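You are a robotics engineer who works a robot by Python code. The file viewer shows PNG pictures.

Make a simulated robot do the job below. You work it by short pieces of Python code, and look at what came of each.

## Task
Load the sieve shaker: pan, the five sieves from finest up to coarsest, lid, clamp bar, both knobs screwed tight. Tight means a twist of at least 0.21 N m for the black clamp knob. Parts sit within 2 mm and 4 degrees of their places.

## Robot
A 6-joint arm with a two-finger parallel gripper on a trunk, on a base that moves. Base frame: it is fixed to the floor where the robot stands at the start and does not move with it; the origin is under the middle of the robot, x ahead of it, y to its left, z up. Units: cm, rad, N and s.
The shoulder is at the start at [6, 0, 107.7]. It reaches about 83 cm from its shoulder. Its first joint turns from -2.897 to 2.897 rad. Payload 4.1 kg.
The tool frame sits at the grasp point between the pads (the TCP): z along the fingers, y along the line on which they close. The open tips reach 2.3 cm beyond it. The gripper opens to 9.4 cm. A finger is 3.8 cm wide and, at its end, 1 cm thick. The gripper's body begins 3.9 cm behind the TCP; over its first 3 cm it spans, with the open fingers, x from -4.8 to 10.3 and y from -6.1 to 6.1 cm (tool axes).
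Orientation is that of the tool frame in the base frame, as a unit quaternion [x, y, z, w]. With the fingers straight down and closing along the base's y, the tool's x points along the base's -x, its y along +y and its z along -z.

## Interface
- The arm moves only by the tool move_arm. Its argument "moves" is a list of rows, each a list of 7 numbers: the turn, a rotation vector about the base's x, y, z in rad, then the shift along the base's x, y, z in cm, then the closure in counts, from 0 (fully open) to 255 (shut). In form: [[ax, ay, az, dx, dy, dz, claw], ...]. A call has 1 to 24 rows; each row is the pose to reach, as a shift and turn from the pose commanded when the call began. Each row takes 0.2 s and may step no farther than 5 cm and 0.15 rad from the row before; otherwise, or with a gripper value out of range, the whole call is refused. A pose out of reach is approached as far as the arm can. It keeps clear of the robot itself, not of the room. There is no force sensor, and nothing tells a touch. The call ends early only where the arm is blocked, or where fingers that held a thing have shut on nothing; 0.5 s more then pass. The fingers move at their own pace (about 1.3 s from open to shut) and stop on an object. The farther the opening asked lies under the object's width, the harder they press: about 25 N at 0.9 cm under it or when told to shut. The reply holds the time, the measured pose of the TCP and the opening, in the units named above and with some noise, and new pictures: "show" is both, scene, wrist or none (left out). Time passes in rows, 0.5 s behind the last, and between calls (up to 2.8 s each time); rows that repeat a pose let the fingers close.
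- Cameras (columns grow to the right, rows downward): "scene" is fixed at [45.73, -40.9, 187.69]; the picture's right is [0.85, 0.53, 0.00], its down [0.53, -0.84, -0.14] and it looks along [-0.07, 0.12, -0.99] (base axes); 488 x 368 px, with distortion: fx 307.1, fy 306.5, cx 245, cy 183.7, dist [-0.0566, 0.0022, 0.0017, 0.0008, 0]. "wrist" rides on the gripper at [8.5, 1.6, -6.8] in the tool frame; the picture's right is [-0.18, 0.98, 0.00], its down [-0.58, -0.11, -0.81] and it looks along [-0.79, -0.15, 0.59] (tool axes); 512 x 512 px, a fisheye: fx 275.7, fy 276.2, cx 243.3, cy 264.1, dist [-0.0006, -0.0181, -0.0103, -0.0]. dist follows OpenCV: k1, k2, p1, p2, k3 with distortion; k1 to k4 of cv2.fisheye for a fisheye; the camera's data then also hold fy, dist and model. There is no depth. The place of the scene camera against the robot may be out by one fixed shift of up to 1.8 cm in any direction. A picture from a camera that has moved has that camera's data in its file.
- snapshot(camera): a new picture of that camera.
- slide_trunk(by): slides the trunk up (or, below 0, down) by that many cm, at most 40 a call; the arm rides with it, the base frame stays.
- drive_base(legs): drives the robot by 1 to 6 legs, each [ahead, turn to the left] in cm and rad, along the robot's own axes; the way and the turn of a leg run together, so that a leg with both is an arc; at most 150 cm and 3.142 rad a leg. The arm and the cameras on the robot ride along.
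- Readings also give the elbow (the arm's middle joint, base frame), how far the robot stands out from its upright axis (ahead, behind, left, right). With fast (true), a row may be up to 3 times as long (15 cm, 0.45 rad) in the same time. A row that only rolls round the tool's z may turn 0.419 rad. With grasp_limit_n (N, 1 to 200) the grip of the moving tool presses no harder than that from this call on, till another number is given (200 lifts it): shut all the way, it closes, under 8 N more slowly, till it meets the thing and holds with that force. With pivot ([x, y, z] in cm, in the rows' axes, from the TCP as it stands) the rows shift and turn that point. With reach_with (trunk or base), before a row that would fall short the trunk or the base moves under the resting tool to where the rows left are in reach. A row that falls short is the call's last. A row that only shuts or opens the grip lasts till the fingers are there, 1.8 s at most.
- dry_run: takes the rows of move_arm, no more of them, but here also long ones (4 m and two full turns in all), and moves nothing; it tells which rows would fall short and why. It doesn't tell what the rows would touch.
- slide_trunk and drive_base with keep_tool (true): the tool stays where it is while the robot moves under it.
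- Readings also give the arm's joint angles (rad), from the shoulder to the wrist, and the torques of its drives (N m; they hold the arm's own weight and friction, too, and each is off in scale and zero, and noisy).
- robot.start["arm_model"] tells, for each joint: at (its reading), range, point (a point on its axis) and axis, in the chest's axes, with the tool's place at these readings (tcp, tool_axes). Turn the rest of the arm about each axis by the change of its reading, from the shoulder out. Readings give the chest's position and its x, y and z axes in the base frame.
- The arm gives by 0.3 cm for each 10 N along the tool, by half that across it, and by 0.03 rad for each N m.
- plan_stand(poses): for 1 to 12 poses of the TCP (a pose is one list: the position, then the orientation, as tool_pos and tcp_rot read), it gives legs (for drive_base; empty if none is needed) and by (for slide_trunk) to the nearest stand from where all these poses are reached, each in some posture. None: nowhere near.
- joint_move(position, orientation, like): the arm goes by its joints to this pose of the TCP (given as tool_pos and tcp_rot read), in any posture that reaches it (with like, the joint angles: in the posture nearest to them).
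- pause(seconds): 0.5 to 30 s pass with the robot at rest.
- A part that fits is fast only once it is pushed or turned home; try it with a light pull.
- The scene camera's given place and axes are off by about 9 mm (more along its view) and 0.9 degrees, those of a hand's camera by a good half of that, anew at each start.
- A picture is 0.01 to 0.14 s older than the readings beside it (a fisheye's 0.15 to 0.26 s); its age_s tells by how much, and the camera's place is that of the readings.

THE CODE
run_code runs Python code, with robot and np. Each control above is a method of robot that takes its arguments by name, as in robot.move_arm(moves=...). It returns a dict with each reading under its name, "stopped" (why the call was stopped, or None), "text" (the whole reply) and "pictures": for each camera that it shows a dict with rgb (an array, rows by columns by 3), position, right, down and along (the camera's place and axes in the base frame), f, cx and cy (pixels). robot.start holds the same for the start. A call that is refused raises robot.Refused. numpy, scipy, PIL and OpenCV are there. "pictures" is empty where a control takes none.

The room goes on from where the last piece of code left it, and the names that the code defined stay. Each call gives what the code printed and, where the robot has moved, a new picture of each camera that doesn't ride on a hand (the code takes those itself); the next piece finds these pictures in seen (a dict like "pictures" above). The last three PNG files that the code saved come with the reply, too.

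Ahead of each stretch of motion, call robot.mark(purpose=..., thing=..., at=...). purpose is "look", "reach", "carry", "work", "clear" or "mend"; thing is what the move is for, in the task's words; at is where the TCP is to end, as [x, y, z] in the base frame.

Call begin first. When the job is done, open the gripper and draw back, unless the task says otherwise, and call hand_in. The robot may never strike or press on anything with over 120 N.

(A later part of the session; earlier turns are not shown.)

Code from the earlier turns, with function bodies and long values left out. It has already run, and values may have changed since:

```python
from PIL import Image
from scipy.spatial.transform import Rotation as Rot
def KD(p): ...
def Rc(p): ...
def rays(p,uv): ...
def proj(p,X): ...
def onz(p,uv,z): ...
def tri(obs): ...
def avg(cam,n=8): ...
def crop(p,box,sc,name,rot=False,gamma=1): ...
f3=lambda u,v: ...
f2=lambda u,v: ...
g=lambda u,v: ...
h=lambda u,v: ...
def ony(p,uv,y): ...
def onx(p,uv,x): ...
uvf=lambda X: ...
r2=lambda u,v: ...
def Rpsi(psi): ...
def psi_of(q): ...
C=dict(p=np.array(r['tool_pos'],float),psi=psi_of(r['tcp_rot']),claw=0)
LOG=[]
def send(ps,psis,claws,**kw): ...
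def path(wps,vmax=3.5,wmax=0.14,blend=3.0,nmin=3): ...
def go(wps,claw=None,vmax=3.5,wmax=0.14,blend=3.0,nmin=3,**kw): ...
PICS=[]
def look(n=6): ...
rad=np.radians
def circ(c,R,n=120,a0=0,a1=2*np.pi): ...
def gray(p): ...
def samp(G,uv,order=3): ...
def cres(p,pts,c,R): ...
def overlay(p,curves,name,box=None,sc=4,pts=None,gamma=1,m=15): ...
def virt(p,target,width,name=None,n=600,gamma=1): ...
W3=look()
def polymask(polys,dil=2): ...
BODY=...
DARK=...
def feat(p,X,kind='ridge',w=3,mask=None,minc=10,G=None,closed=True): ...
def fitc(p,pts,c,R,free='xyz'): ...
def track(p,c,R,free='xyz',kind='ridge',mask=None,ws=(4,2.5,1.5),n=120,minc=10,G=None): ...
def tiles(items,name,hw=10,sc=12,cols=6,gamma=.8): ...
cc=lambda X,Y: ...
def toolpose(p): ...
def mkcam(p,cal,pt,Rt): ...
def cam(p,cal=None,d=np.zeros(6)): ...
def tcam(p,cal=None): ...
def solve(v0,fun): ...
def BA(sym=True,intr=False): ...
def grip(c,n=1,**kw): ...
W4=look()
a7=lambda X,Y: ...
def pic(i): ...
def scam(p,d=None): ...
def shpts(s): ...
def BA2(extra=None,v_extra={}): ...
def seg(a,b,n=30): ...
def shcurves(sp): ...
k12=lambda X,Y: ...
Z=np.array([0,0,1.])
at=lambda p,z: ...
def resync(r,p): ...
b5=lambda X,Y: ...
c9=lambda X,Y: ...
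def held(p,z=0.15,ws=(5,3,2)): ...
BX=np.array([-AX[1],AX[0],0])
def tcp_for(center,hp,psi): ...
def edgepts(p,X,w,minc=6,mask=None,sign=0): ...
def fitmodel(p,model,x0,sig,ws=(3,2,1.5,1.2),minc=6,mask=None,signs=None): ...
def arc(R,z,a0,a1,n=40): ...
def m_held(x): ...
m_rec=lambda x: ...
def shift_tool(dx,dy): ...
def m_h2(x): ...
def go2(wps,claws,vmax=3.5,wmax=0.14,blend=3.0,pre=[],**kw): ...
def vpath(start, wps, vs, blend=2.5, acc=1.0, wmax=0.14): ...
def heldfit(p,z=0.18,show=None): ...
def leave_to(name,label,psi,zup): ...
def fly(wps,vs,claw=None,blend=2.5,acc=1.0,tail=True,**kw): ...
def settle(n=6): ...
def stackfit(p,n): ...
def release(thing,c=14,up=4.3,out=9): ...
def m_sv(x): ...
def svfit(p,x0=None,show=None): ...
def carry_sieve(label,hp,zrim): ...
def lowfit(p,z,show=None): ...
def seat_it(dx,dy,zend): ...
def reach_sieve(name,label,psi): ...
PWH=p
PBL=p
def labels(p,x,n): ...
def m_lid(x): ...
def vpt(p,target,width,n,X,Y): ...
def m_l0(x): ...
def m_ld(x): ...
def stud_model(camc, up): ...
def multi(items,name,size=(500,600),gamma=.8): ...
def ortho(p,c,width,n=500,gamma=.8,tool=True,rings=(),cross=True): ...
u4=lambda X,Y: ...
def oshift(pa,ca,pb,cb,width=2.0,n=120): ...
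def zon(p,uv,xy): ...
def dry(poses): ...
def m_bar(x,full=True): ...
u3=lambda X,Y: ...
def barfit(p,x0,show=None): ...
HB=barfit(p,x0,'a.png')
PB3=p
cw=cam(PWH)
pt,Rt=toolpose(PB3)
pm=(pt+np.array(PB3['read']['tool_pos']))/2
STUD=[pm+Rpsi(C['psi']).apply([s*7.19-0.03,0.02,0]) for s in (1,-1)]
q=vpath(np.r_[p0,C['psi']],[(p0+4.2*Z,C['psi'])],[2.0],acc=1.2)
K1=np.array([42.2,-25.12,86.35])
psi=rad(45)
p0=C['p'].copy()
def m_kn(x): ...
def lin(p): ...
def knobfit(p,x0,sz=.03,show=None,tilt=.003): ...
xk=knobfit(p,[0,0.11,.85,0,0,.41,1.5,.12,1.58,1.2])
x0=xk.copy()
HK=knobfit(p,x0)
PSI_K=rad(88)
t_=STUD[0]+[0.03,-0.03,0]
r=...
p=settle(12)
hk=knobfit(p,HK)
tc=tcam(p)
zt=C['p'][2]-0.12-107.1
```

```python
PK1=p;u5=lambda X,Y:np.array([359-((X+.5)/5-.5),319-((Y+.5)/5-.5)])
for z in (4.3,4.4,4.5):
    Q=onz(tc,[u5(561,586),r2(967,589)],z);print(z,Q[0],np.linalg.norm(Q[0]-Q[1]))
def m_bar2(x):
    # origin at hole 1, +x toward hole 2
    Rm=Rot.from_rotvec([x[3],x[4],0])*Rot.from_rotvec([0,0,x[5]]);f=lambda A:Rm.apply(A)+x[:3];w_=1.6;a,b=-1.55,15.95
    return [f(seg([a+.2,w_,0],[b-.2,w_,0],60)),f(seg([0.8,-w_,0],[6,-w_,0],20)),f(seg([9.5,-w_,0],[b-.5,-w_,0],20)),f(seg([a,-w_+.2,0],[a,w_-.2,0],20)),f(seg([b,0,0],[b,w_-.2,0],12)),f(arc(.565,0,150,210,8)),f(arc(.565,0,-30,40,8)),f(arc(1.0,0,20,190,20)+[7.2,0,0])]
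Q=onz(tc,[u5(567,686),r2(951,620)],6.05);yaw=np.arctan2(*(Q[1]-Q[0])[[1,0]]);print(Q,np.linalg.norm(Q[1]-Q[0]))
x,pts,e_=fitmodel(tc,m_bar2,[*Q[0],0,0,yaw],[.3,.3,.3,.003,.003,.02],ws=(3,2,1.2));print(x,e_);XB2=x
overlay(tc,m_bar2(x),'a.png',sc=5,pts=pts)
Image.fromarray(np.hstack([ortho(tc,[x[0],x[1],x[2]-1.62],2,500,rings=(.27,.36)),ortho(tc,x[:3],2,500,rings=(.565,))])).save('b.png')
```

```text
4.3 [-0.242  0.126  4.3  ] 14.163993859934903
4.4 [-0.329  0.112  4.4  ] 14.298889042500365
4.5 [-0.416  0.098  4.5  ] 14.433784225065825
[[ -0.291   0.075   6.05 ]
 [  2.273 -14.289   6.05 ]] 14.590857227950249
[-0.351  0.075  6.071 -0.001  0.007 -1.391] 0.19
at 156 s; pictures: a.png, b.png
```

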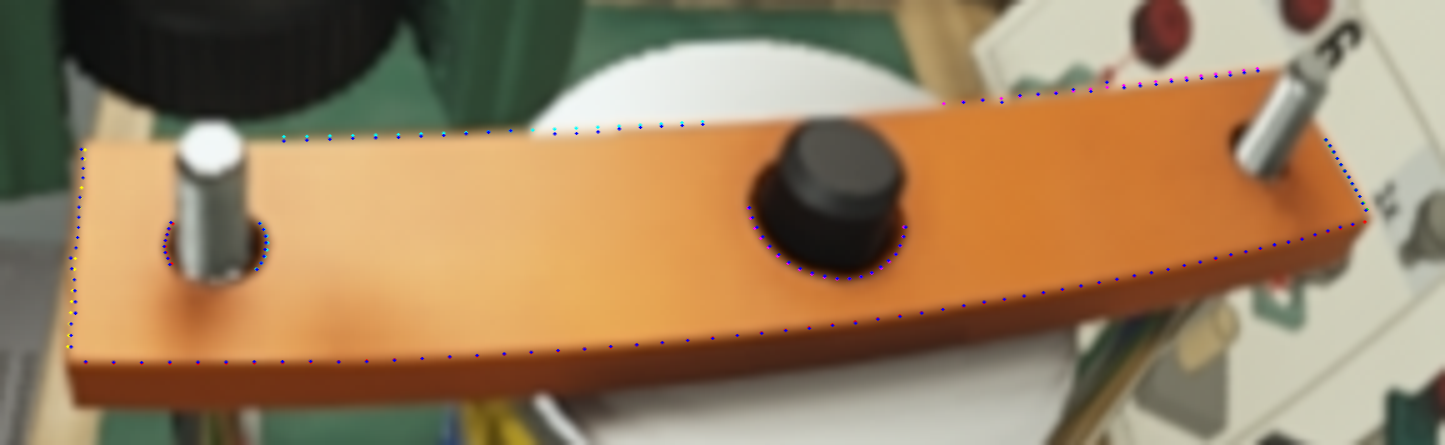

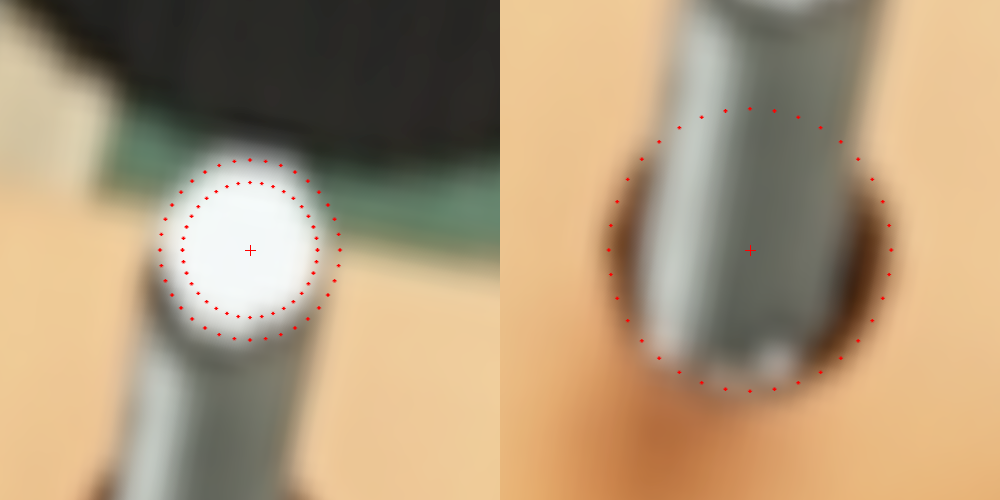

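```python
t_=shift_tool(-0.37,0.08)
r=fly([(at(t_,110.6),PSI_K),(at(t_,109.45),PSI_K)],[0.6,0.35],blend=.3,acc=.3,tail=False)
p=settle(10);hk=knobfit(p,HK,sz=.1,tilt=.01)
def bar2fit(p,x0,mask=None,sig=[.3,.3,.15,.003,.003,.01]):
    x,pts,e_=fitmodel(tcam(p),m_bar2,x0,sig,ws=(3,2,1.2),mask=mask);print('hole 1 in tool',x,e_,len(pts));return x,pts
x0=XB2.copy();x0[:3]=[0.02,0,6.07-2.15]
overlay(tcam(p),m_kn(hk)+m_bar2(x0),'a.png',(0,110,340,320),4,gamma=.6)
```

```text
t 158.1 cmd [ 30.549 -58.735 109.45 ] 88.0 meas-cmd [ 0.101 -0.105 -0.12 ] dRot [ 0.     0.003 -0.002] open 2.99 tq [-1.95, -14.67, 0.45, -6.74, 0.46, 0.56, -0.04] 
t 158.6 meas-cmd [ 0.101 -0.105 -0.13 ] open 2.99 tq [-2.16, -14.71, 0.43, -6.66, 0.43, 0.58, -0.08]
pic 49 cam in cmd tool [ 8.633  1.519 -6.76 ] [-0.791 -0.149  0.593] [-0.188  0.982 -0.003]
knob in tool [ 0.062  0.027  0.849  0.007 -0.001  0.399  1.522  0.04 ] 0.1 53
at 159 s; pictures: scene, a.png
```

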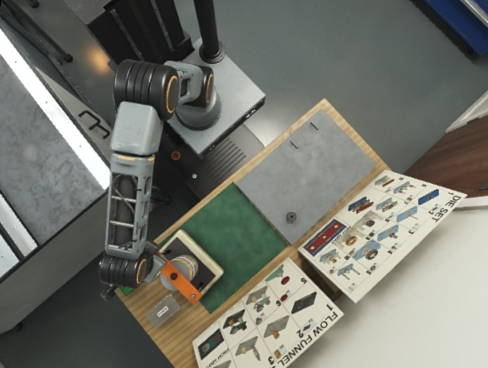

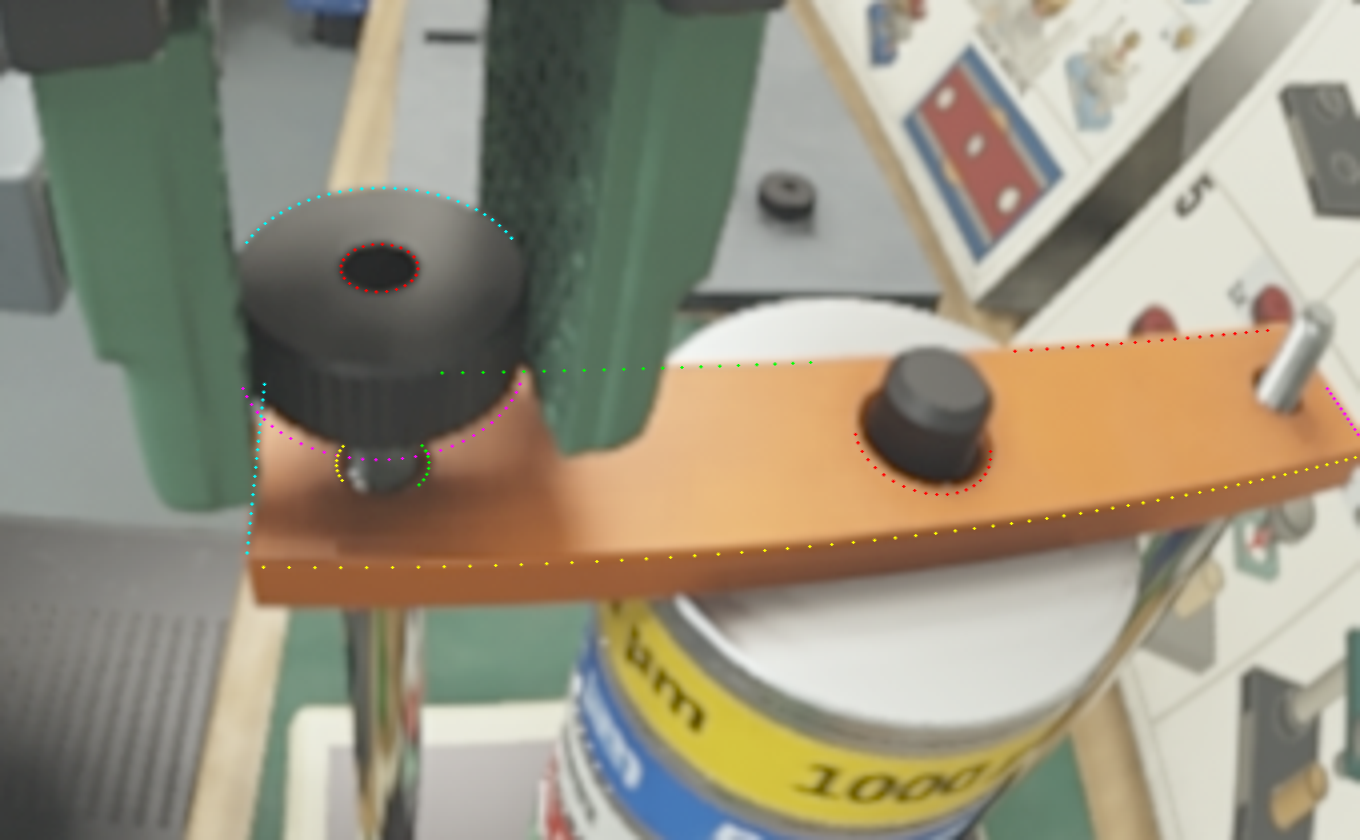

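```python
SHO=np.array([13.63,-14.55])
def force(base,k=2):
    tq=np.mean([l[1]['joint torques'] for l in LOG[-k:]],0);d=tq-base;rd=LOG[-1][1]
    e=C['p'][:2]-SHO;rr=np.linalg.norm(e);er=e/rr;et=np.array([-er[1],er[0]]);el=np.array(rd['elbow']);zc=C['p'][2]-2.3;zs=rd['chest position'][2]
    re=rr-np.linalg.norm(el[:2]-SHO)
    A=np.array([[0,rr,0],[zs-zc,0,rr],[el[2]-zc,0,re],[0,-20*np.sin(rd['joint angles'][5]),0],[20,0,0]])/100;w_=1/np.array([.2,.4,.2,.04,.07])
    F=np.linalg.lstsq(A*w_[:,None],d[[0,1,3,4,5]]*w_,rcond=None)[0];F=np.r_[F[0]*er+F[1]*et,F[2]]
    print('   force on tool',F.round(1),'twist',round(d[6],3),'q7',rd['joint angles'][6]);return F,d[6]
BASE=np.array([-0.8,-15.1,0.5,-7.6,0.06,0.1,-0.065])
force(BASE)
r=fly([(C['p']+[-0.07,-0.14,-0.35],PSI_K)],[0.25],acc=.25,tail=False)
p=settle(10);force(BASE);hk=knobfit(p,HK,sz=.1,tilt=.01)
```

```text
force on tool [-1.2 -3.   0.8] twist 0.005 q7 -2.735
t 159.4 cmd [ 30.479 -58.875 109.1  ] 88.0 meas-cmd [ 0.061 -0.065 -0.01 ] dRot [ 0.004  0.001 -0.002] open 2.99 tq [-1.19, -15.1, 0.38, -7.39, 0.12, 0.01, -0.04] 
t 159.9 meas-cmd [ 0.061 -0.065 -0.01 ] open 2.99 tq [-0.86, -15.54, 0.73, -7.5, 0.08, 0.06, -0.08]
pic 50 cam in cmd tool [ 8.603  1.52  -6.82 ] [-0.794 -0.146  0.59 ] [-0.184  0.983 -0.004]
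   force on tool [-0.3  0.1  0.3] twist 0.005 q7 -2.737
knob in tool [ 0.067  0.026  0.844  0.007 -0.     0.4    1.524  0.041] 0.1 53
at 160 s; pictures: scene
```

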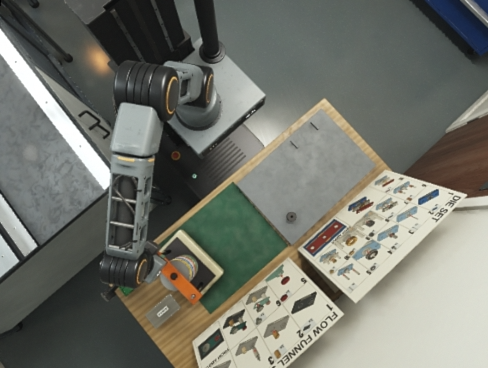

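```python
for i in range(3):
    r=fly([(C['p']-0.33*Z,PSI_K)],[0.25],acc=.25,tail=False)
    F,tw=force(BASE,1)
    if F[2]>2: break
p=settle(10);force(BASE);hk=knobfit(p,HK,sz=.1,tilt=.01)
crop(p,(0,110,340,320),4,'a.png',True,.6)
```

```text
t 160.7 cmd [ 30.479 -58.875 108.77 ] 88.0 meas-cmd [ 0.191 -0.045 -0.14 ] dRot [ 0.004  0.001 -0.002] open 2.98 tq [-0.67, -15.18, 0.5, -7.47, 0.04, -0.01, -0.08] 
   force on tool [-0.   0.5  0.5] twist -0.015 q7 -2.737
t 161.3 cmd [ 30.479 -58.875 108.44 ] 88.0 meas-cmd [ 0.121 -0.015  0.15 ] dRot [ 0.001  0.001 -0.002] open 2.94 tq [-0.41, -12.38, 0.37, -6.03, 0.15, -0.05, -0.09] 
   force on tool [-0.5  0.6  5.6] twist -0.025 q7 -2.738
t 161.8 meas-cmd [ 0.121 -0.025  0.15 ] open 2.94 tq [-1.18, -12.66, 0.33, -6.19, -0.01, 0.09, -0.02]
pic 51 cam in cmd tool [ 8.624  1.539 -7.05 ] [-0.794 -0.148  0.589] [-0.186  0.983 -0.003]
   force on tool [-0.2  0.4  5.1] twist 0.01 q7 -2.738
knob in tool [0.11  0.033 0.846 0.011 0.003 0.397 1.526 0.041] 0.09 53
at 162 s; pictures: scene, a.png
```

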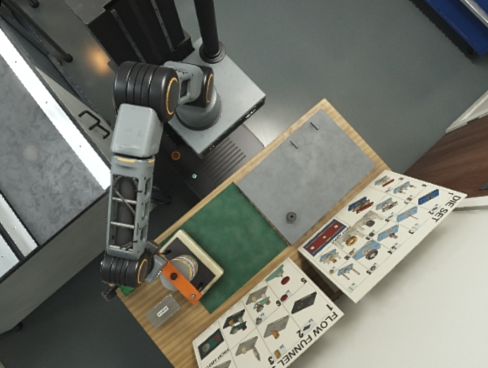

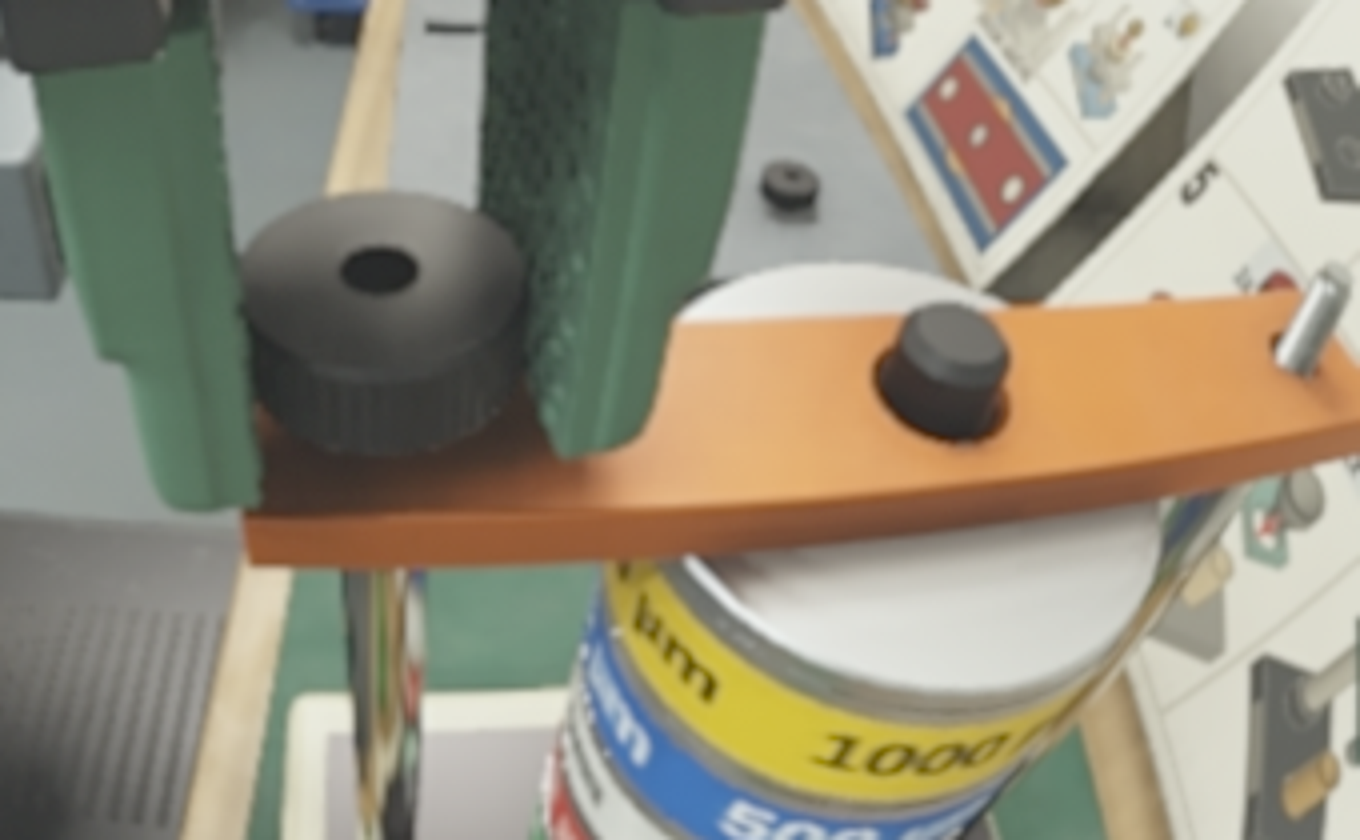

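```python
def roll(a,step=0.32,claw=None,**kw):
    n=2
    while True:
        i=np.arange(n);w_=np.minimum(1,np.minimum(i+0.8,n-i-0.3)/2);w_=w_/w_.sum()*abs(a)
        if w_.max()<=step: break
        n+=1
    return send([C['p']]*n,list(C['psi']+np.sign(a)*np.cumsum(w_)),[C['claw'] if claw is None else claw]*n,**kw)
robot.mark(purpose='work',thing='clamp knob',at=[float(x) for x in at(C['p'],108.1)])
PT=[p]
r=roll(-1.6,0.28);F,tw=force(BASE,1)
if tw<0.15 and np.linalg.norm(F[:2])<6:
    r=roll(-1.3,0.28);F,tw=force(BASE,1)
p=settle(10);PT.append(p);force(BASE);hk=knobfit(p,HK,sz=.1,tilt=.01)
crop(p,(0,0,512,512),2,'a.png',True,.7)
```

```text
t 163.8 cmd [ 30.479 -58.875 108.44 ] -3.7 meas-cmd [ 0.091 -0.075  0.11 ] dRot [-0.002  0.     0.002] open 2.93 tq [-0.77, -13.12, 0.3, -5.62, -0.03, 0.56, 0.03] 
   force on tool [ 1.2 -2.   4.1] twist 0.095 q7 -1.145
t 165.7 cmd [ 30.479 -58.875 108.44 ] -78.2 meas-cmd [ 0.131 -0.085  0.02 ] dRot [-0.003 -0.     0.   ] open 2.89 tq [-0.38, -13.97, 0.63, -5.72, 0.14, 0.67, 0.0] 
   force on tool [ 0.9 -2.8  2.9] twist 0.065 q7 0.157
t 166.2 meas-cmd [ 0.131 -0.085  0.02 ] open 2.89 tq [-0.87, -13.88, 0.37, -5.91, -0.04, 0.64, -0.01]
pic 52 cam in cmd tool [ 8.42   1.674 -6.94 ] [-0.795 -0.148  0.588] [-0.185  0.983 -0.002]
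   force on tool [ 1.1 -2.6  2.8] twist 0.06 q7 0.159
knob in tool [0.007 0.019 0.852 0.004 0.001 0.417 1.505 0.064] 0.11 50
at 166 s; pictures: scene, a.png
```

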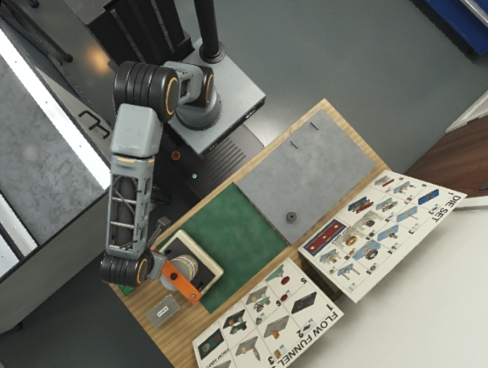

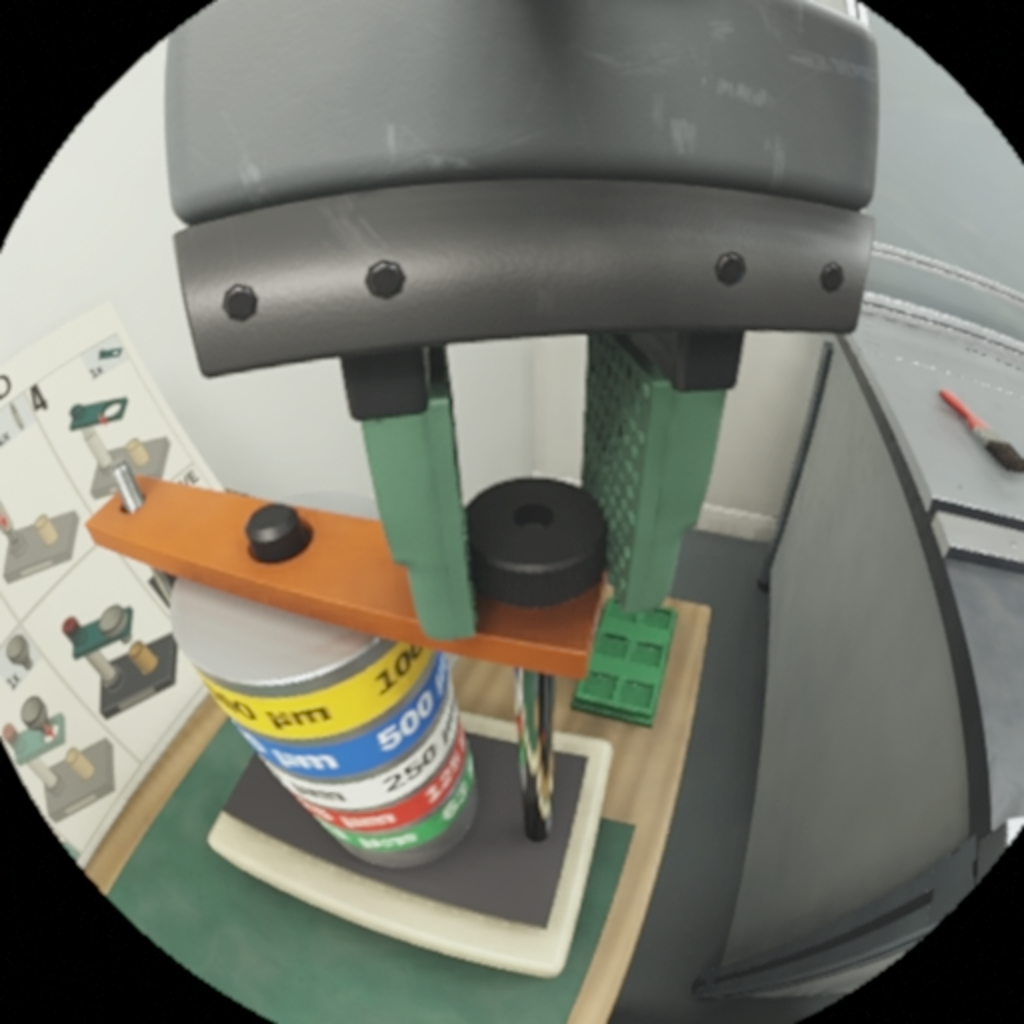

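```python
def roll(a,step=0.32,claw=None,dp=np.zeros(3),**kw):
    # first row: a short turn together with a small shift; then pure roll
    s=np.sign(a);a1=min(0.13,abs(a)/2);rest=abs(a)-a1;n=1
    while True:
        i=np.arange(n);w_=np.minimum(1,np.minimum(i+1.7,n-i-0.2)/2);w_=w_/w_.sum()*rest
        if w_.max()<=step: break
        n+=1
    angs=C['psi']+s*np.cumsum(np.r_[a1,w_])
    return send([C['p']+dp]*(n+1),list(angs),[C['claw'] if claw is None else claw]*(n+1),**kw)
r=roll(-2.7,0.33,dp=np.array([0.03,-0.07,-0.05]));F,tw=force(BASE,1)
p=settle(10);PT.append(p);force(BASE);hk=knobfit(p,HK,sz=.1,tilt=.01)
crop(p,(0,0,512,512),2,'a.png',True,.7)
```

```text
t 168.5 cmd [ 30.509 -58.945 108.39 ] -232.9 meas-cmd [ 0.081 -0.135 -0.04 ] dRot [0.002 0.004 0.002] open 2.88 tq [-1.07, -13.45, 0.49, -5.61, 0.01, 0.04, -0.02] 
   force on tool [0.1 0.1 5.2] twist 0.045 q7 2.855
t 169.0 meas-cmd [ 0.081 -0.135 -0.04 ] open 2.88 tq [-0.74, -13.18, 0.55, -6.21, 0.08, 0.1, -0.01]
pic 53 cam in cmd tool [ 8.643  1.666 -6.91 ] [-0.795 -0.147  0.589] [-0.182  0.983 -0.001]
   force on tool [0.  0.  4.7] twist 0.05 q7 2.857
knob in tool [ 0.038  0.027  0.845 -0.008 -0.014  0.412  1.515  0.019] 0.12 51
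at 169 s; pictures: scene, a.png
```

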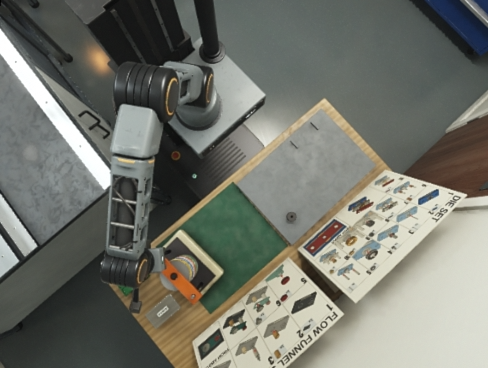

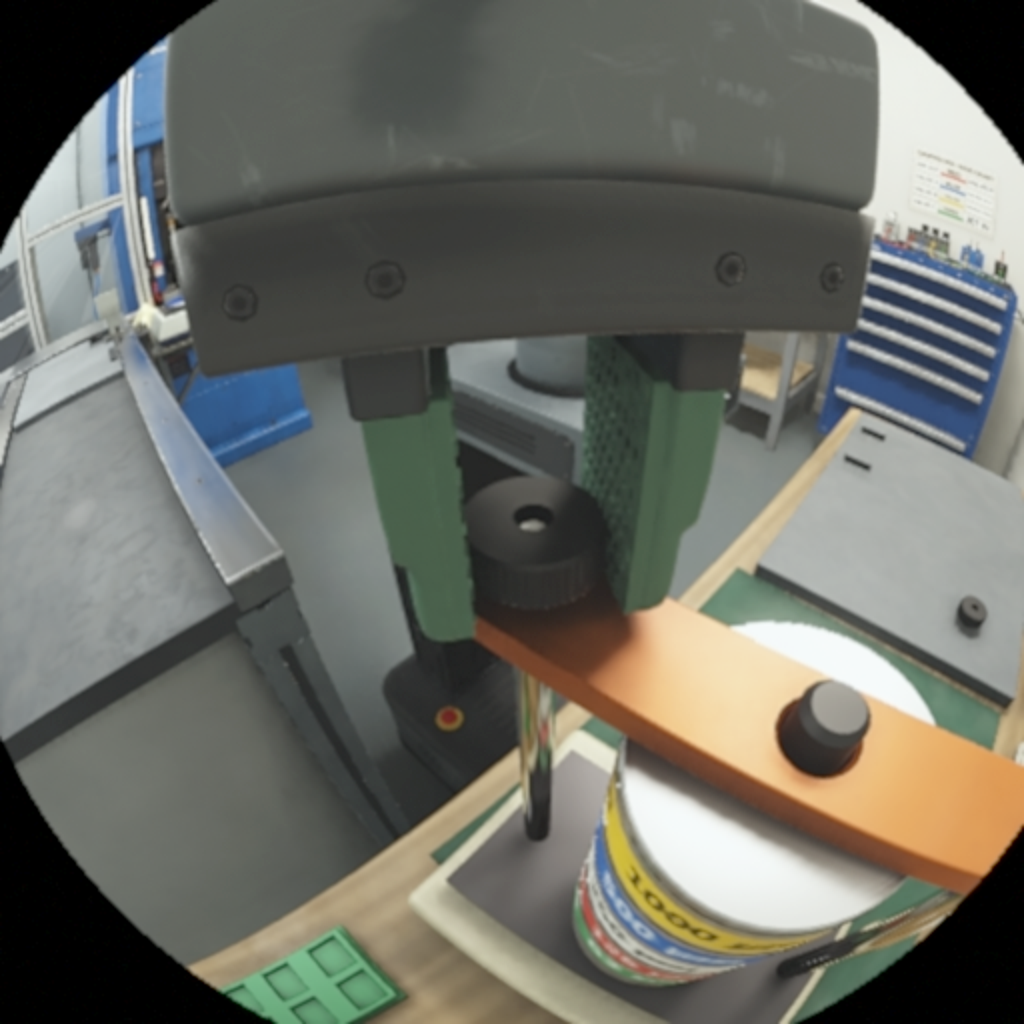

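```python
MK=polymask([BODY,[(335,345),(750,330),(725,420),(700,525),(660,615),(470,645),(420,645),(365,430)]],3)|DARK
def barpose(p,end=1):
    yaw=p['cmd']['psi']+np.pi-rad(-12.4)+(0 if end==1 else np.pi)
    x,pts=bar2fit(p,[0.02,0.02,np.mean([toolpose(p)[0][2],p['read']['tool_pos'][2]])-105.47,0,0,yaw],MK,[.1,.1,.2,.003,.003,.01]);return x
for q in PT: barpose(q)
def rewind(a=5.6,c=142,dp=np.zeros(3)):
    n=15;i=np.arange(n);w_=np.minimum(1,np.minimum(i+1.2,n-i+.1)/2);w_=w_/w_.sum()*a
    assert w_.max()<0.418
    return send([C['p']]*(n+1),list(C['psi']+np.cumsum(np.r_[0,w_])),[c]*(n+1))
r=rewind(5.65)
r=grip(255)
p=look(10);PT.append(p);force(BASE,1);hk=knobfit(p,HK,sz=.1,tilt=.003);barpose(p)
crop(p,(100,130,380,330),4,'a.png',True,.6)
```

```text
hole 1 in tool [-0.164 -0.168  3.249 -0.     0.005  4.892] 0.13 96
hole 1 in tool [ 0.027 -0.02   3.118 -0.003  0.002  1.992] 0.16 86
hole 1 in tool [-0.171 -0.184  3.181 -0.002  0.002 -0.703] 0.21 80
t 173.1 cmd [ 30.509 -58.945 108.39 ] 90.9 meas-cmd [ 0.111  0.075 -0.16 ] dRot [0.001 0.001 0.002] open 4.09 tq [-0.34, -14.84, 0.62, -7.69, 0.02, 0.14, -0.03] 
t 174.2 cmd [ 30.509 -58.945 108.39 ] 90.9 meas-cmd [ 0.031 -0.035 -0.19 ] dRot [0.003 0.003 0.002] open 3.02 tq [-2.56, -14.94, 0.45, -8.39, 0.44, -0.35, -0.02] 
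pic 54 cam in cmd tool [ 8.451  1.667 -6.88 ] [-0.795 -0.146  0.589] [-0.182  0.983 -0.002]
   force on tool [-3.1  1.3 -0.1] twist 0.045 q7 -2.793
knob in tool [-0.046 -0.     0.771  0.002 -0.003  0.418  1.536  0.006] 0.2 53
hole 1 in tool [-0.168 -0.209  2.942 -0.002  0.003  4.946] 0.12 90
at 174 s; pictures: scene, a.png
```

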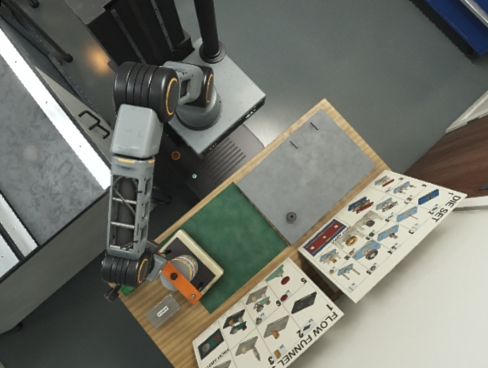

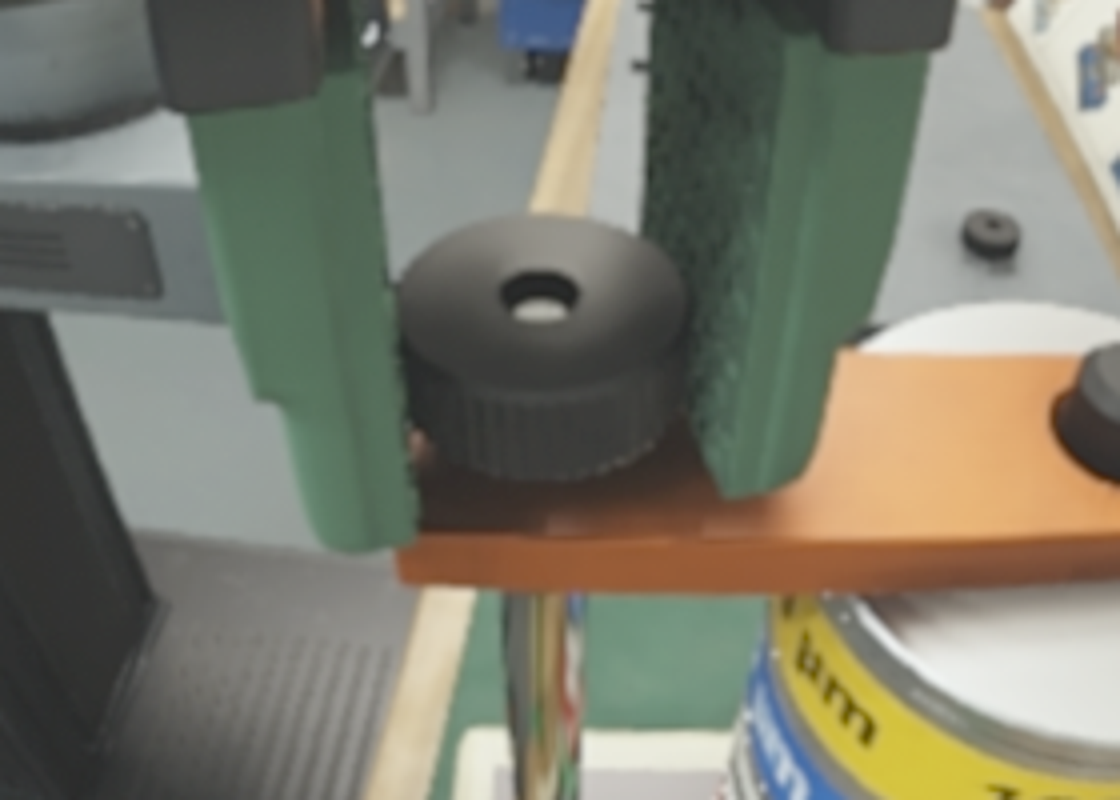

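```python
def stroke(dp,segs=(2.85,2.8),thr=0.16,step=0.36):
    for i,a in enumerate(segs):
        r=roll(-a,step,dp=dp);F,tw=force(BASE,1)
        if tw>thr or r['stopped']: break
        dp=np.r_[np.clip(F[:2]*0.012,-.05,.05),np.clip((F[2]-2.5)*0.03-0.06*a/3,-.12,.05)]
    return r,tw,dp
r,tw,dp=stroke(np.array([-0.07,0.02,-0.10]))
p=settle(10);PT.append(p);force(BASE);x0=HK.copy();x0[2]=0.7;hk=knobfit(p,x0,sz=.03,tilt=.003);barpose(p)
crop(p,(100,130,380,330),4,'a.png',True,.6)
```

```text
t 176.7 cmd [ 30.439 -58.925 108.29 ] -72.4 meas-cmd [ 0.081 -0.095 -0.14 ] dRot [-0.004  0.001 -0.006] open 2.91 tq [-0.84, -15.27, 0.62, -7.33, 0.01, 0.19, -0.03] 
   force on tool [ 0.4 -0.4  0.1] twist 0.035 q7 0.063
t 179.0 cmd [ 30.444 -58.93  108.17 ] -232.9 meas-cmd [ 0.046 -0.09  -0.03 ] dRot [-0.003 -0.001 -0.007] open 2.9 tq [-0.53, -14.32, 0.61, -6.23, -0.07, 0.55, -0.04] 
   force on tool [ 1.4 -1.9  1.9] twist 0.025 q7 2.862
t 179.5 meas-cmd [ 0.036 -0.09  -0.03 ] open 2.9 tq [-0.28, -13.74, 0.52, -6.02, 0.04, 0.57, -0.08]
pic 55 cam in cmd tool [ 8.67   1.754 -6.92 ] [-0.789 -0.155  0.595] [-0.191  0.982  0.003]
   force on tool [ 1.3 -2.   2.3] twist 0.005 q7 2.861
knob in tool [-0.101  0.028  0.693 -0.001 -0.004  0.431  1.523 -0.008] 0.2 49
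hole 1 in tool [ 0.078  0.101  2.447  0.001  0.    -0.708] 0.2 26
at 179 s; pictures: scene, a.png
```

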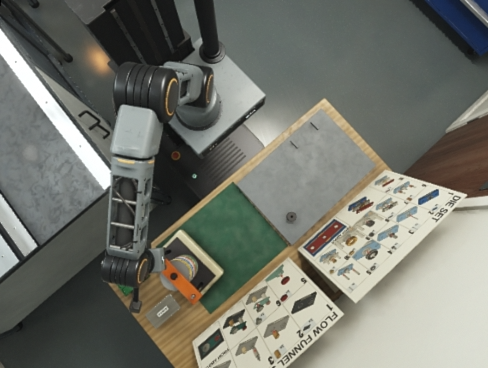

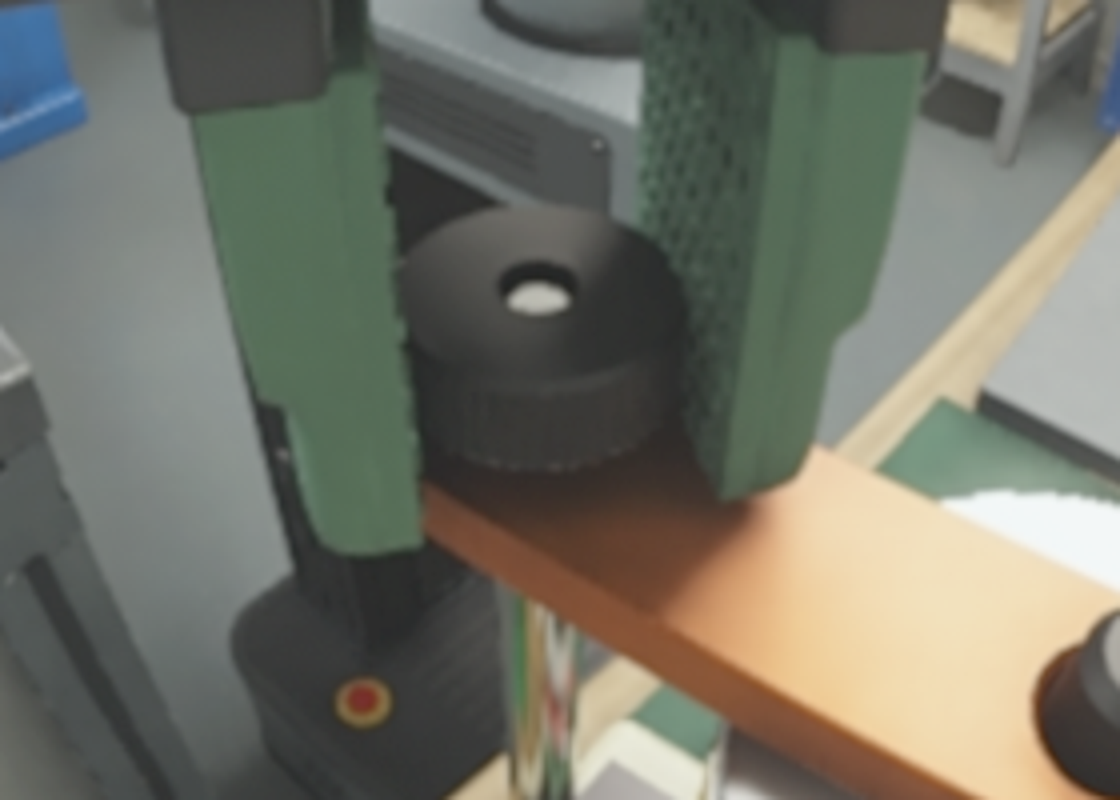

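```python
def rewind(a=5.65,c=142,dp=np.zeros(3)):
    n=int(np.ceil((a-0.14)/0.41+0.55));i=np.arange(n);w_=np.minimum(1,np.minimum(i+1.2,n-i+.7)/2);w_=w_/w_.sum()*(a-0.14)
    assert w_.max()<0.418
    return send([C['p']]*(n+1)+[C['p']+dp],list(C['psi']+np.cumsum(np.r_[0,w_,0.14])),[c]*(n+2))
r=rewind(5.65,dp=np.array([30.46,-58.95,108.38])-C['p'])
r=grip(255);force(BASE,1)
r,tw,dp=stroke(np.array([0,0,-0.08]),segs=(1.9,1.9,1.85),step=0.33)
p=settle(10);PT.append(p);force(BASE);hk=knobfit(p,HK,sz=.03,tilt=.003)
crop(p,(100,130,380,330),4,'a.png',True,.6)
```

```text
t 183.6 cmd [ 30.46 -58.95 108.38] 90.9 meas-cmd [ 0.05  0.05 -0.27] dRot [0.001 0.001 0.005] open 4.09 tq [-0.4, -14.64, 0.35, -7.78, 0.04, 0.14, -0.03] 
t 185.1 cmd [ 30.46 -58.95 108.38] 90.9 meas-cmd [ 0.11 -0.09 -0.17] dRot [0.001 0.001 0.005] open 3.06 tq [-1.01, -15.4, 0.48, -7.42, -0.05, 0.11, -0.02] 
   force on tool [ 0.4 -0.   0.1] twist 0.045 q7 -2.796
t 187.1 cmd [ 30.46 -58.95 108.3 ] -18.0 meas-cmd [ 0.11 -0.13 -0.13] dRot [ 0.003 -0.005 -0.003] open 3.06 tq [0.63, -14.74, 0.46, -6.71, -0.27, 0.5, 0.04] 
   force on tool [ 2.6 -1.2  0.8] twist 0.105 q7 -0.894
t 189.0 cmd [ 30.491 -58.964 108.212] -126.9 meas-cmd [ 0.009 -0.066 -0.022] dRot [-0.002 -0.001 -0.005] open 3.04 tq [-0.5, -13.78, 0.43, -6.48, 0.05, 0.23, -0.06] 
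   force on tool [ 0.4 -0.6  2.8] twist 0.005 q7 1.012
t 191.0 cmd [ 30.496 -58.971 108.184] -232.9 meas-cmd [ 0.004 -0.029 -0.034] dRot [-0.001  0.003 -0.   ] open 3.04 tq [-0.86, -14.84, 0.5, -8.35, 0.15, -0.38, 0.02] 
   force on tool [-1.3  2.2  0.2] twist 0.085 q7 2.859
t 191.5 meas-cmd [ 0.004 -0.029 -0.034] open 3.04 tq [-0.95, -15.14, 0.52, -8.3, 0.05, -0.43, 0.0]
pic 56 cam in cmd tool [ 8.596  1.702 -6.806] [-0.793 -0.153  0.59 ] [-0.191  0.981 -0.003]
   force on tool [-1.1  2.3  0.2] twist 0.075 q7 2.866
knob in tool [ 0.049  0.033  0.847 -0.002 -0.004  0.334  1.553 -0.058] 0.27 52
at 191 s; pictures: scene, a.png
```

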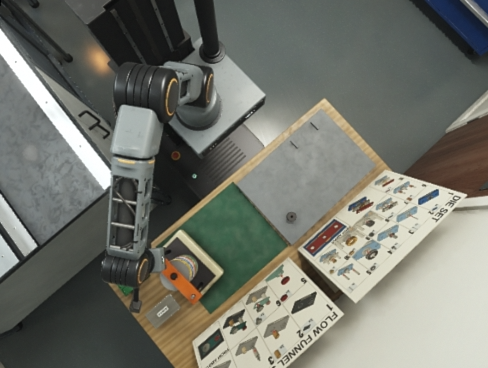

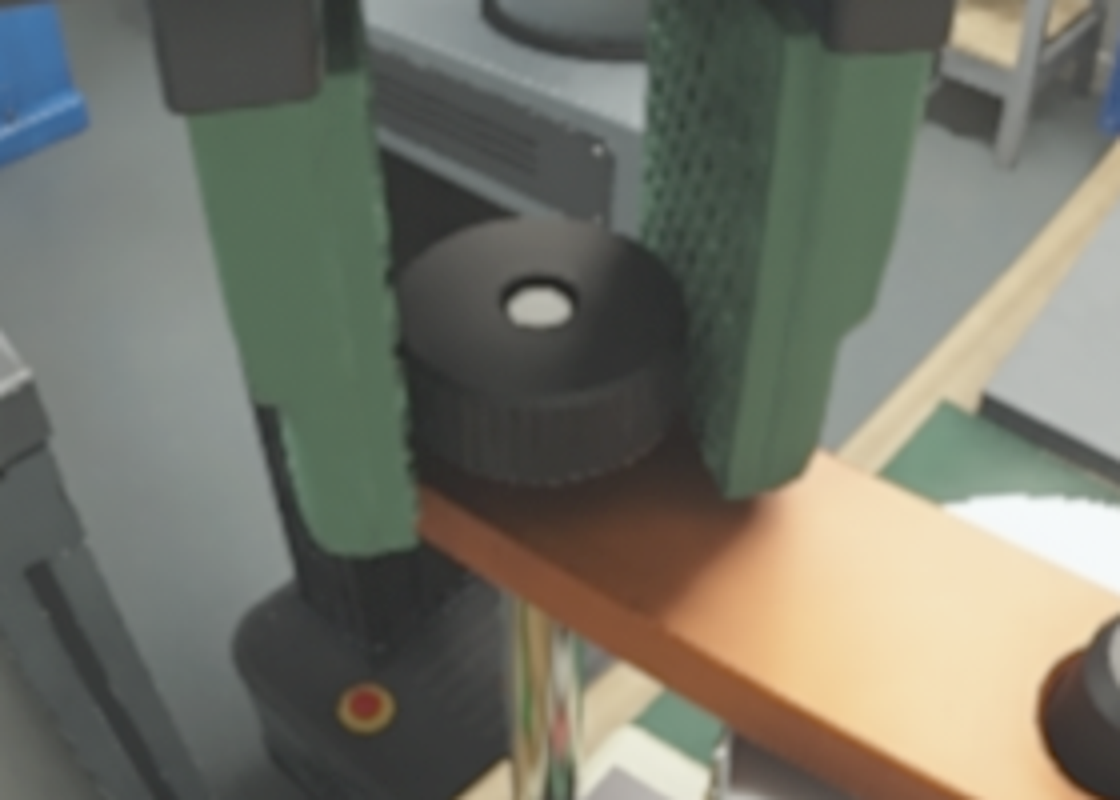

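```python
r=rewind(5.65,dp=np.array([30.48,-58.95,108.25])-C['p'])
r=grip(255);force(BASE,1)
r,tw,dp=stroke(np.array([0,0,-0.03]),segs=(1.1,1.1,1.1,1.15,1.2),step=0.22,thr=0.19)
p=settle(10);PT.append(p);force(BASE)
crop(p,(100,130,380,330),4,'a.png',True,.6)
```

```text
t 195.5 cmd [ 30.48 -58.95 108.25] 90.9 meas-cmd [ 0.    0.08 -0.09] dRot [0.001 0.001 0.002] open 4.12 tq [-0.81, -15.83, 0.57, -7.16, 0.05, -0.01, 0.01] 
t 196.8 cmd [ 30.48 -58.95 108.25] 90.9 meas-cmd [ 0.11 -0.07 -0.22] dRot [0.001 0.001 0.002] open 3.11 tq [-0.74, -15.02, 0.59, -7.44, 0.04, 0.06, -0.05] 
   force on tool [0.  0.2 0.5] twist 0.015 q7 -2.793
t 198.6 cmd [ 30.48 -58.95 108.22] 27.8 meas-cmd [ 0.11 -0.08 -0.21] dRot [ 0.004 -0.001 -0.003] open 3.11 tq [-0.77, -15.17, 0.4, -7.52, 0.02, 0.15, 0.02] 
   force on tool [ 0.3 -0.2 -0.1] twist 0.085 q7 -1.689
t 200.3 cmd [ 30.483 -58.952 108.121] -35.2 meas-cmd [ 0.107 -0.078 -0.131] dRot [-0.001 -0.004 -0.006] open 3.11 tq [-0.26, -13.75, 0.8, -5.21, -0.13, 0.6, -0.02] 
   force on tool [ 1.9 -2.2  4.1] twist 0.045 q7 -0.59
t 201.9 cmd [ 30.507 -58.978 108.148] -98.2 meas-cmd [ 0.013 -0.042 -0.088] dRot [-0.006 -0.002  0.003] open 3.11 tq [-0.75, -14.71, 0.37, -7.23, 0.07, 0.09, -0.06] 
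   force on tool [-0.  0.  1.] twist 0.005 q7 0.506
t 203.7 cmd [ 30.506 -58.978 108.082] -164.1 meas-cmd [ 0.014 -0.042 -0.042] dRot [-0.003  0.004 -0.007] open 3.11 tq [-0.85, -13.76, 0.34, -6.68, 0.01, 0.07, -0.01] 
   force on tool [0.1 0.2 2.9] twist 0.055 q7 1.67
t 205.5 cmd [ 30.508 -58.976 108.072] -232.9 meas-cmd [ 0.022 -0.044 -0.052] dRot [ 0.003  0.005 -0.007] open 3.11 tq [-0.32, -13.82, 0.48, -6.55, 0.07, 0.03, -0.01] 
   force on tool [0.1 0.3 3.2] twist 0.055 q7 2.868
t 206.0 meas-cmd [ 0.012 -0.044 -0.052] open 3.11 tq [-0.54, -13.75, 0.37, -6.34, 0.02, 0.04, -0.04]
pic 57 cam in cmd tool [ 8.567  1.582 -6.788] [-0.796 -0.152  0.586] [-0.188  0.982 -0.002]
   force on tool [0.1 0.3 3.4] twist 0.04 q7 2.868
at 206 s; pictures: scene, a.png
```

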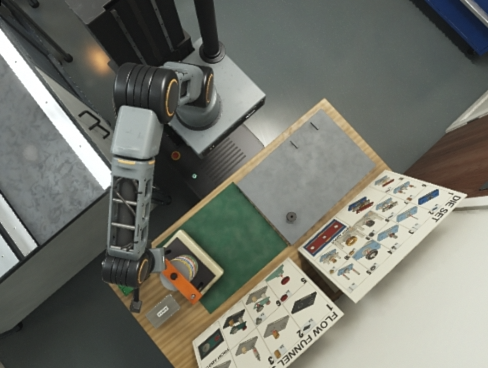

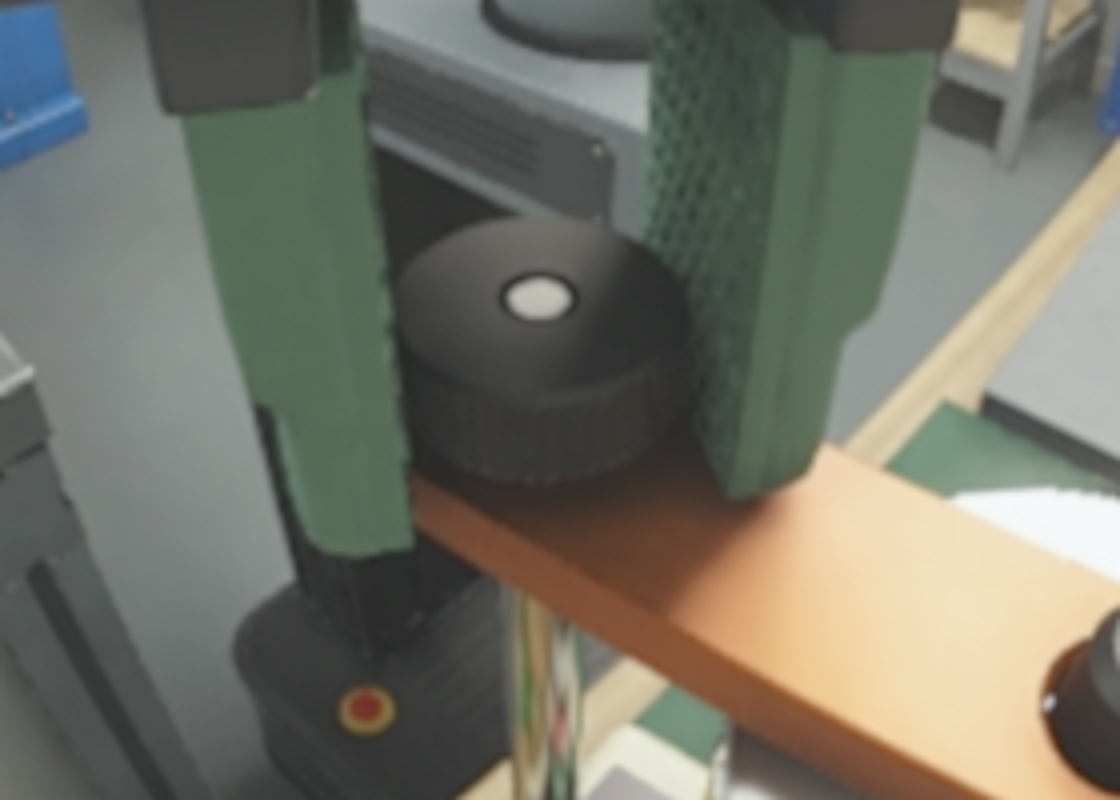

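```python
r=rewind(5.65,dp=np.array([30.49,-58.97,108.2])-C['p'])
r=grip(255);force(BASE,1)
def stroke(dp,segs=(2.85,2.8),thr=0.16,step=0.36):
    for i,a in enumerate(segs):
        r=roll(-a,step,dp=dp);F,tw=force(BASE,1)
        if tw>thr or r['stopped']: break
        dp=np.r_[np.clip(F[:2]*0.012,-.05,.05),np.clip((F[2]-1.5)*0.015-0.02*a,-.1,.03)]
    return r,tw,dp
r,tw,dp=stroke(np.array([0,0,-0.03]),segs=(1.1,1.1,1.1,1.15,1.2),step=0.22,thr=0.19)
p=settle(10);PT.append(p);force(BASE)
crop(p,(100,130,380,330),4,'a.png',True,.6)
```

```text
t 210.2 cmd [ 30.49 -58.97 108.2 ] 90.9 meas-cmd [ 0.03  0.   -0.1 ] dRot [ 0.001  0.001 -0.002] open 4.22 tq [-0.63, -14.68, 0.19, -7.87, 0.01, 0.05, -0.07] 
t 211.3 cmd [ 30.49 -58.97 108.2 ] 90.9 meas-cmd [ 0.04 -0.02 -0.12] dRot [0.001 0.001 0.002] open 3.11 tq [-0.9, -15.06, 0.73, -7.57, 0.03, 0.05, -0.08] 
   force on tool [-0.   0.2  0.2] twist -0.015 q7 -2.793
t 213.1 cmd [ 30.49 -58.97 108.17] 27.8 meas-cmd [ 0.03 -0.06 -0.11] dRot [ 0.002 -0.001 -0.005] open 3.11 tq [0.8, -14.72, 0.61, -7.08, -0.34, 0.6, -0.02] 
   force on tool [ 3.1 -1.4 -0.1] twist 0.045 q7 -1.689
t 214.8 cmd [ 30.527 -58.986 108.124] -35.2 meas-cmd [ 0.023 -0.044 -0.084] dRot [ 0.    -0.006 -0.003] open 3.11 tq [-0.45, -13.59, 0.49, -6.11, -0.09, 0.66, 0.02] 
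   force on tool [ 1.7 -2.2  2.5] twist 0.085 q7 -0.59
t 216.8 cmd [ 30.548 -59.013 108.116] -98.2 meas-cmd [ 0.002  0.073 -0.146] dRot [-0.003  0.003 -0.004] open 2.95 tq [-1.59, -16.81, 0.59, -8.41, 0.05, -0.41, 0.0] 
   force on tool [-1.1  2.  -1.5] twist 0.065 q7 0.513
t 218.8 cmd [ 30.535 -58.989 108.049] -164.1 meas-cmd [ 0.045 -0.071 -0.159] dRot [0.    0.    0.011] open 3.03 tq [-0.31, -14.9, 0.79, -7.75, 0.1, 0.13, 0.28] 
   force on tool [ 0.1 -0.  -0.2] twist 0.345 q7 1.648
t 219.3 meas-cmd [ 0.045 -0.071 -0.159] open 3.03 tq [-0.08, -15.59, 0.65, -7.21, 0.03, -0.02, 0.17]
pic 58 cam in cmd tool [ 8.462  1.413 -6.781] [-0.794 -0.14   0.592] [-0.175  0.985 -0.001]
   force on tool [0.2 0.2 0.2] twist 0.29 q7 1.648
at 219 s; pictures: scene, a.png
```

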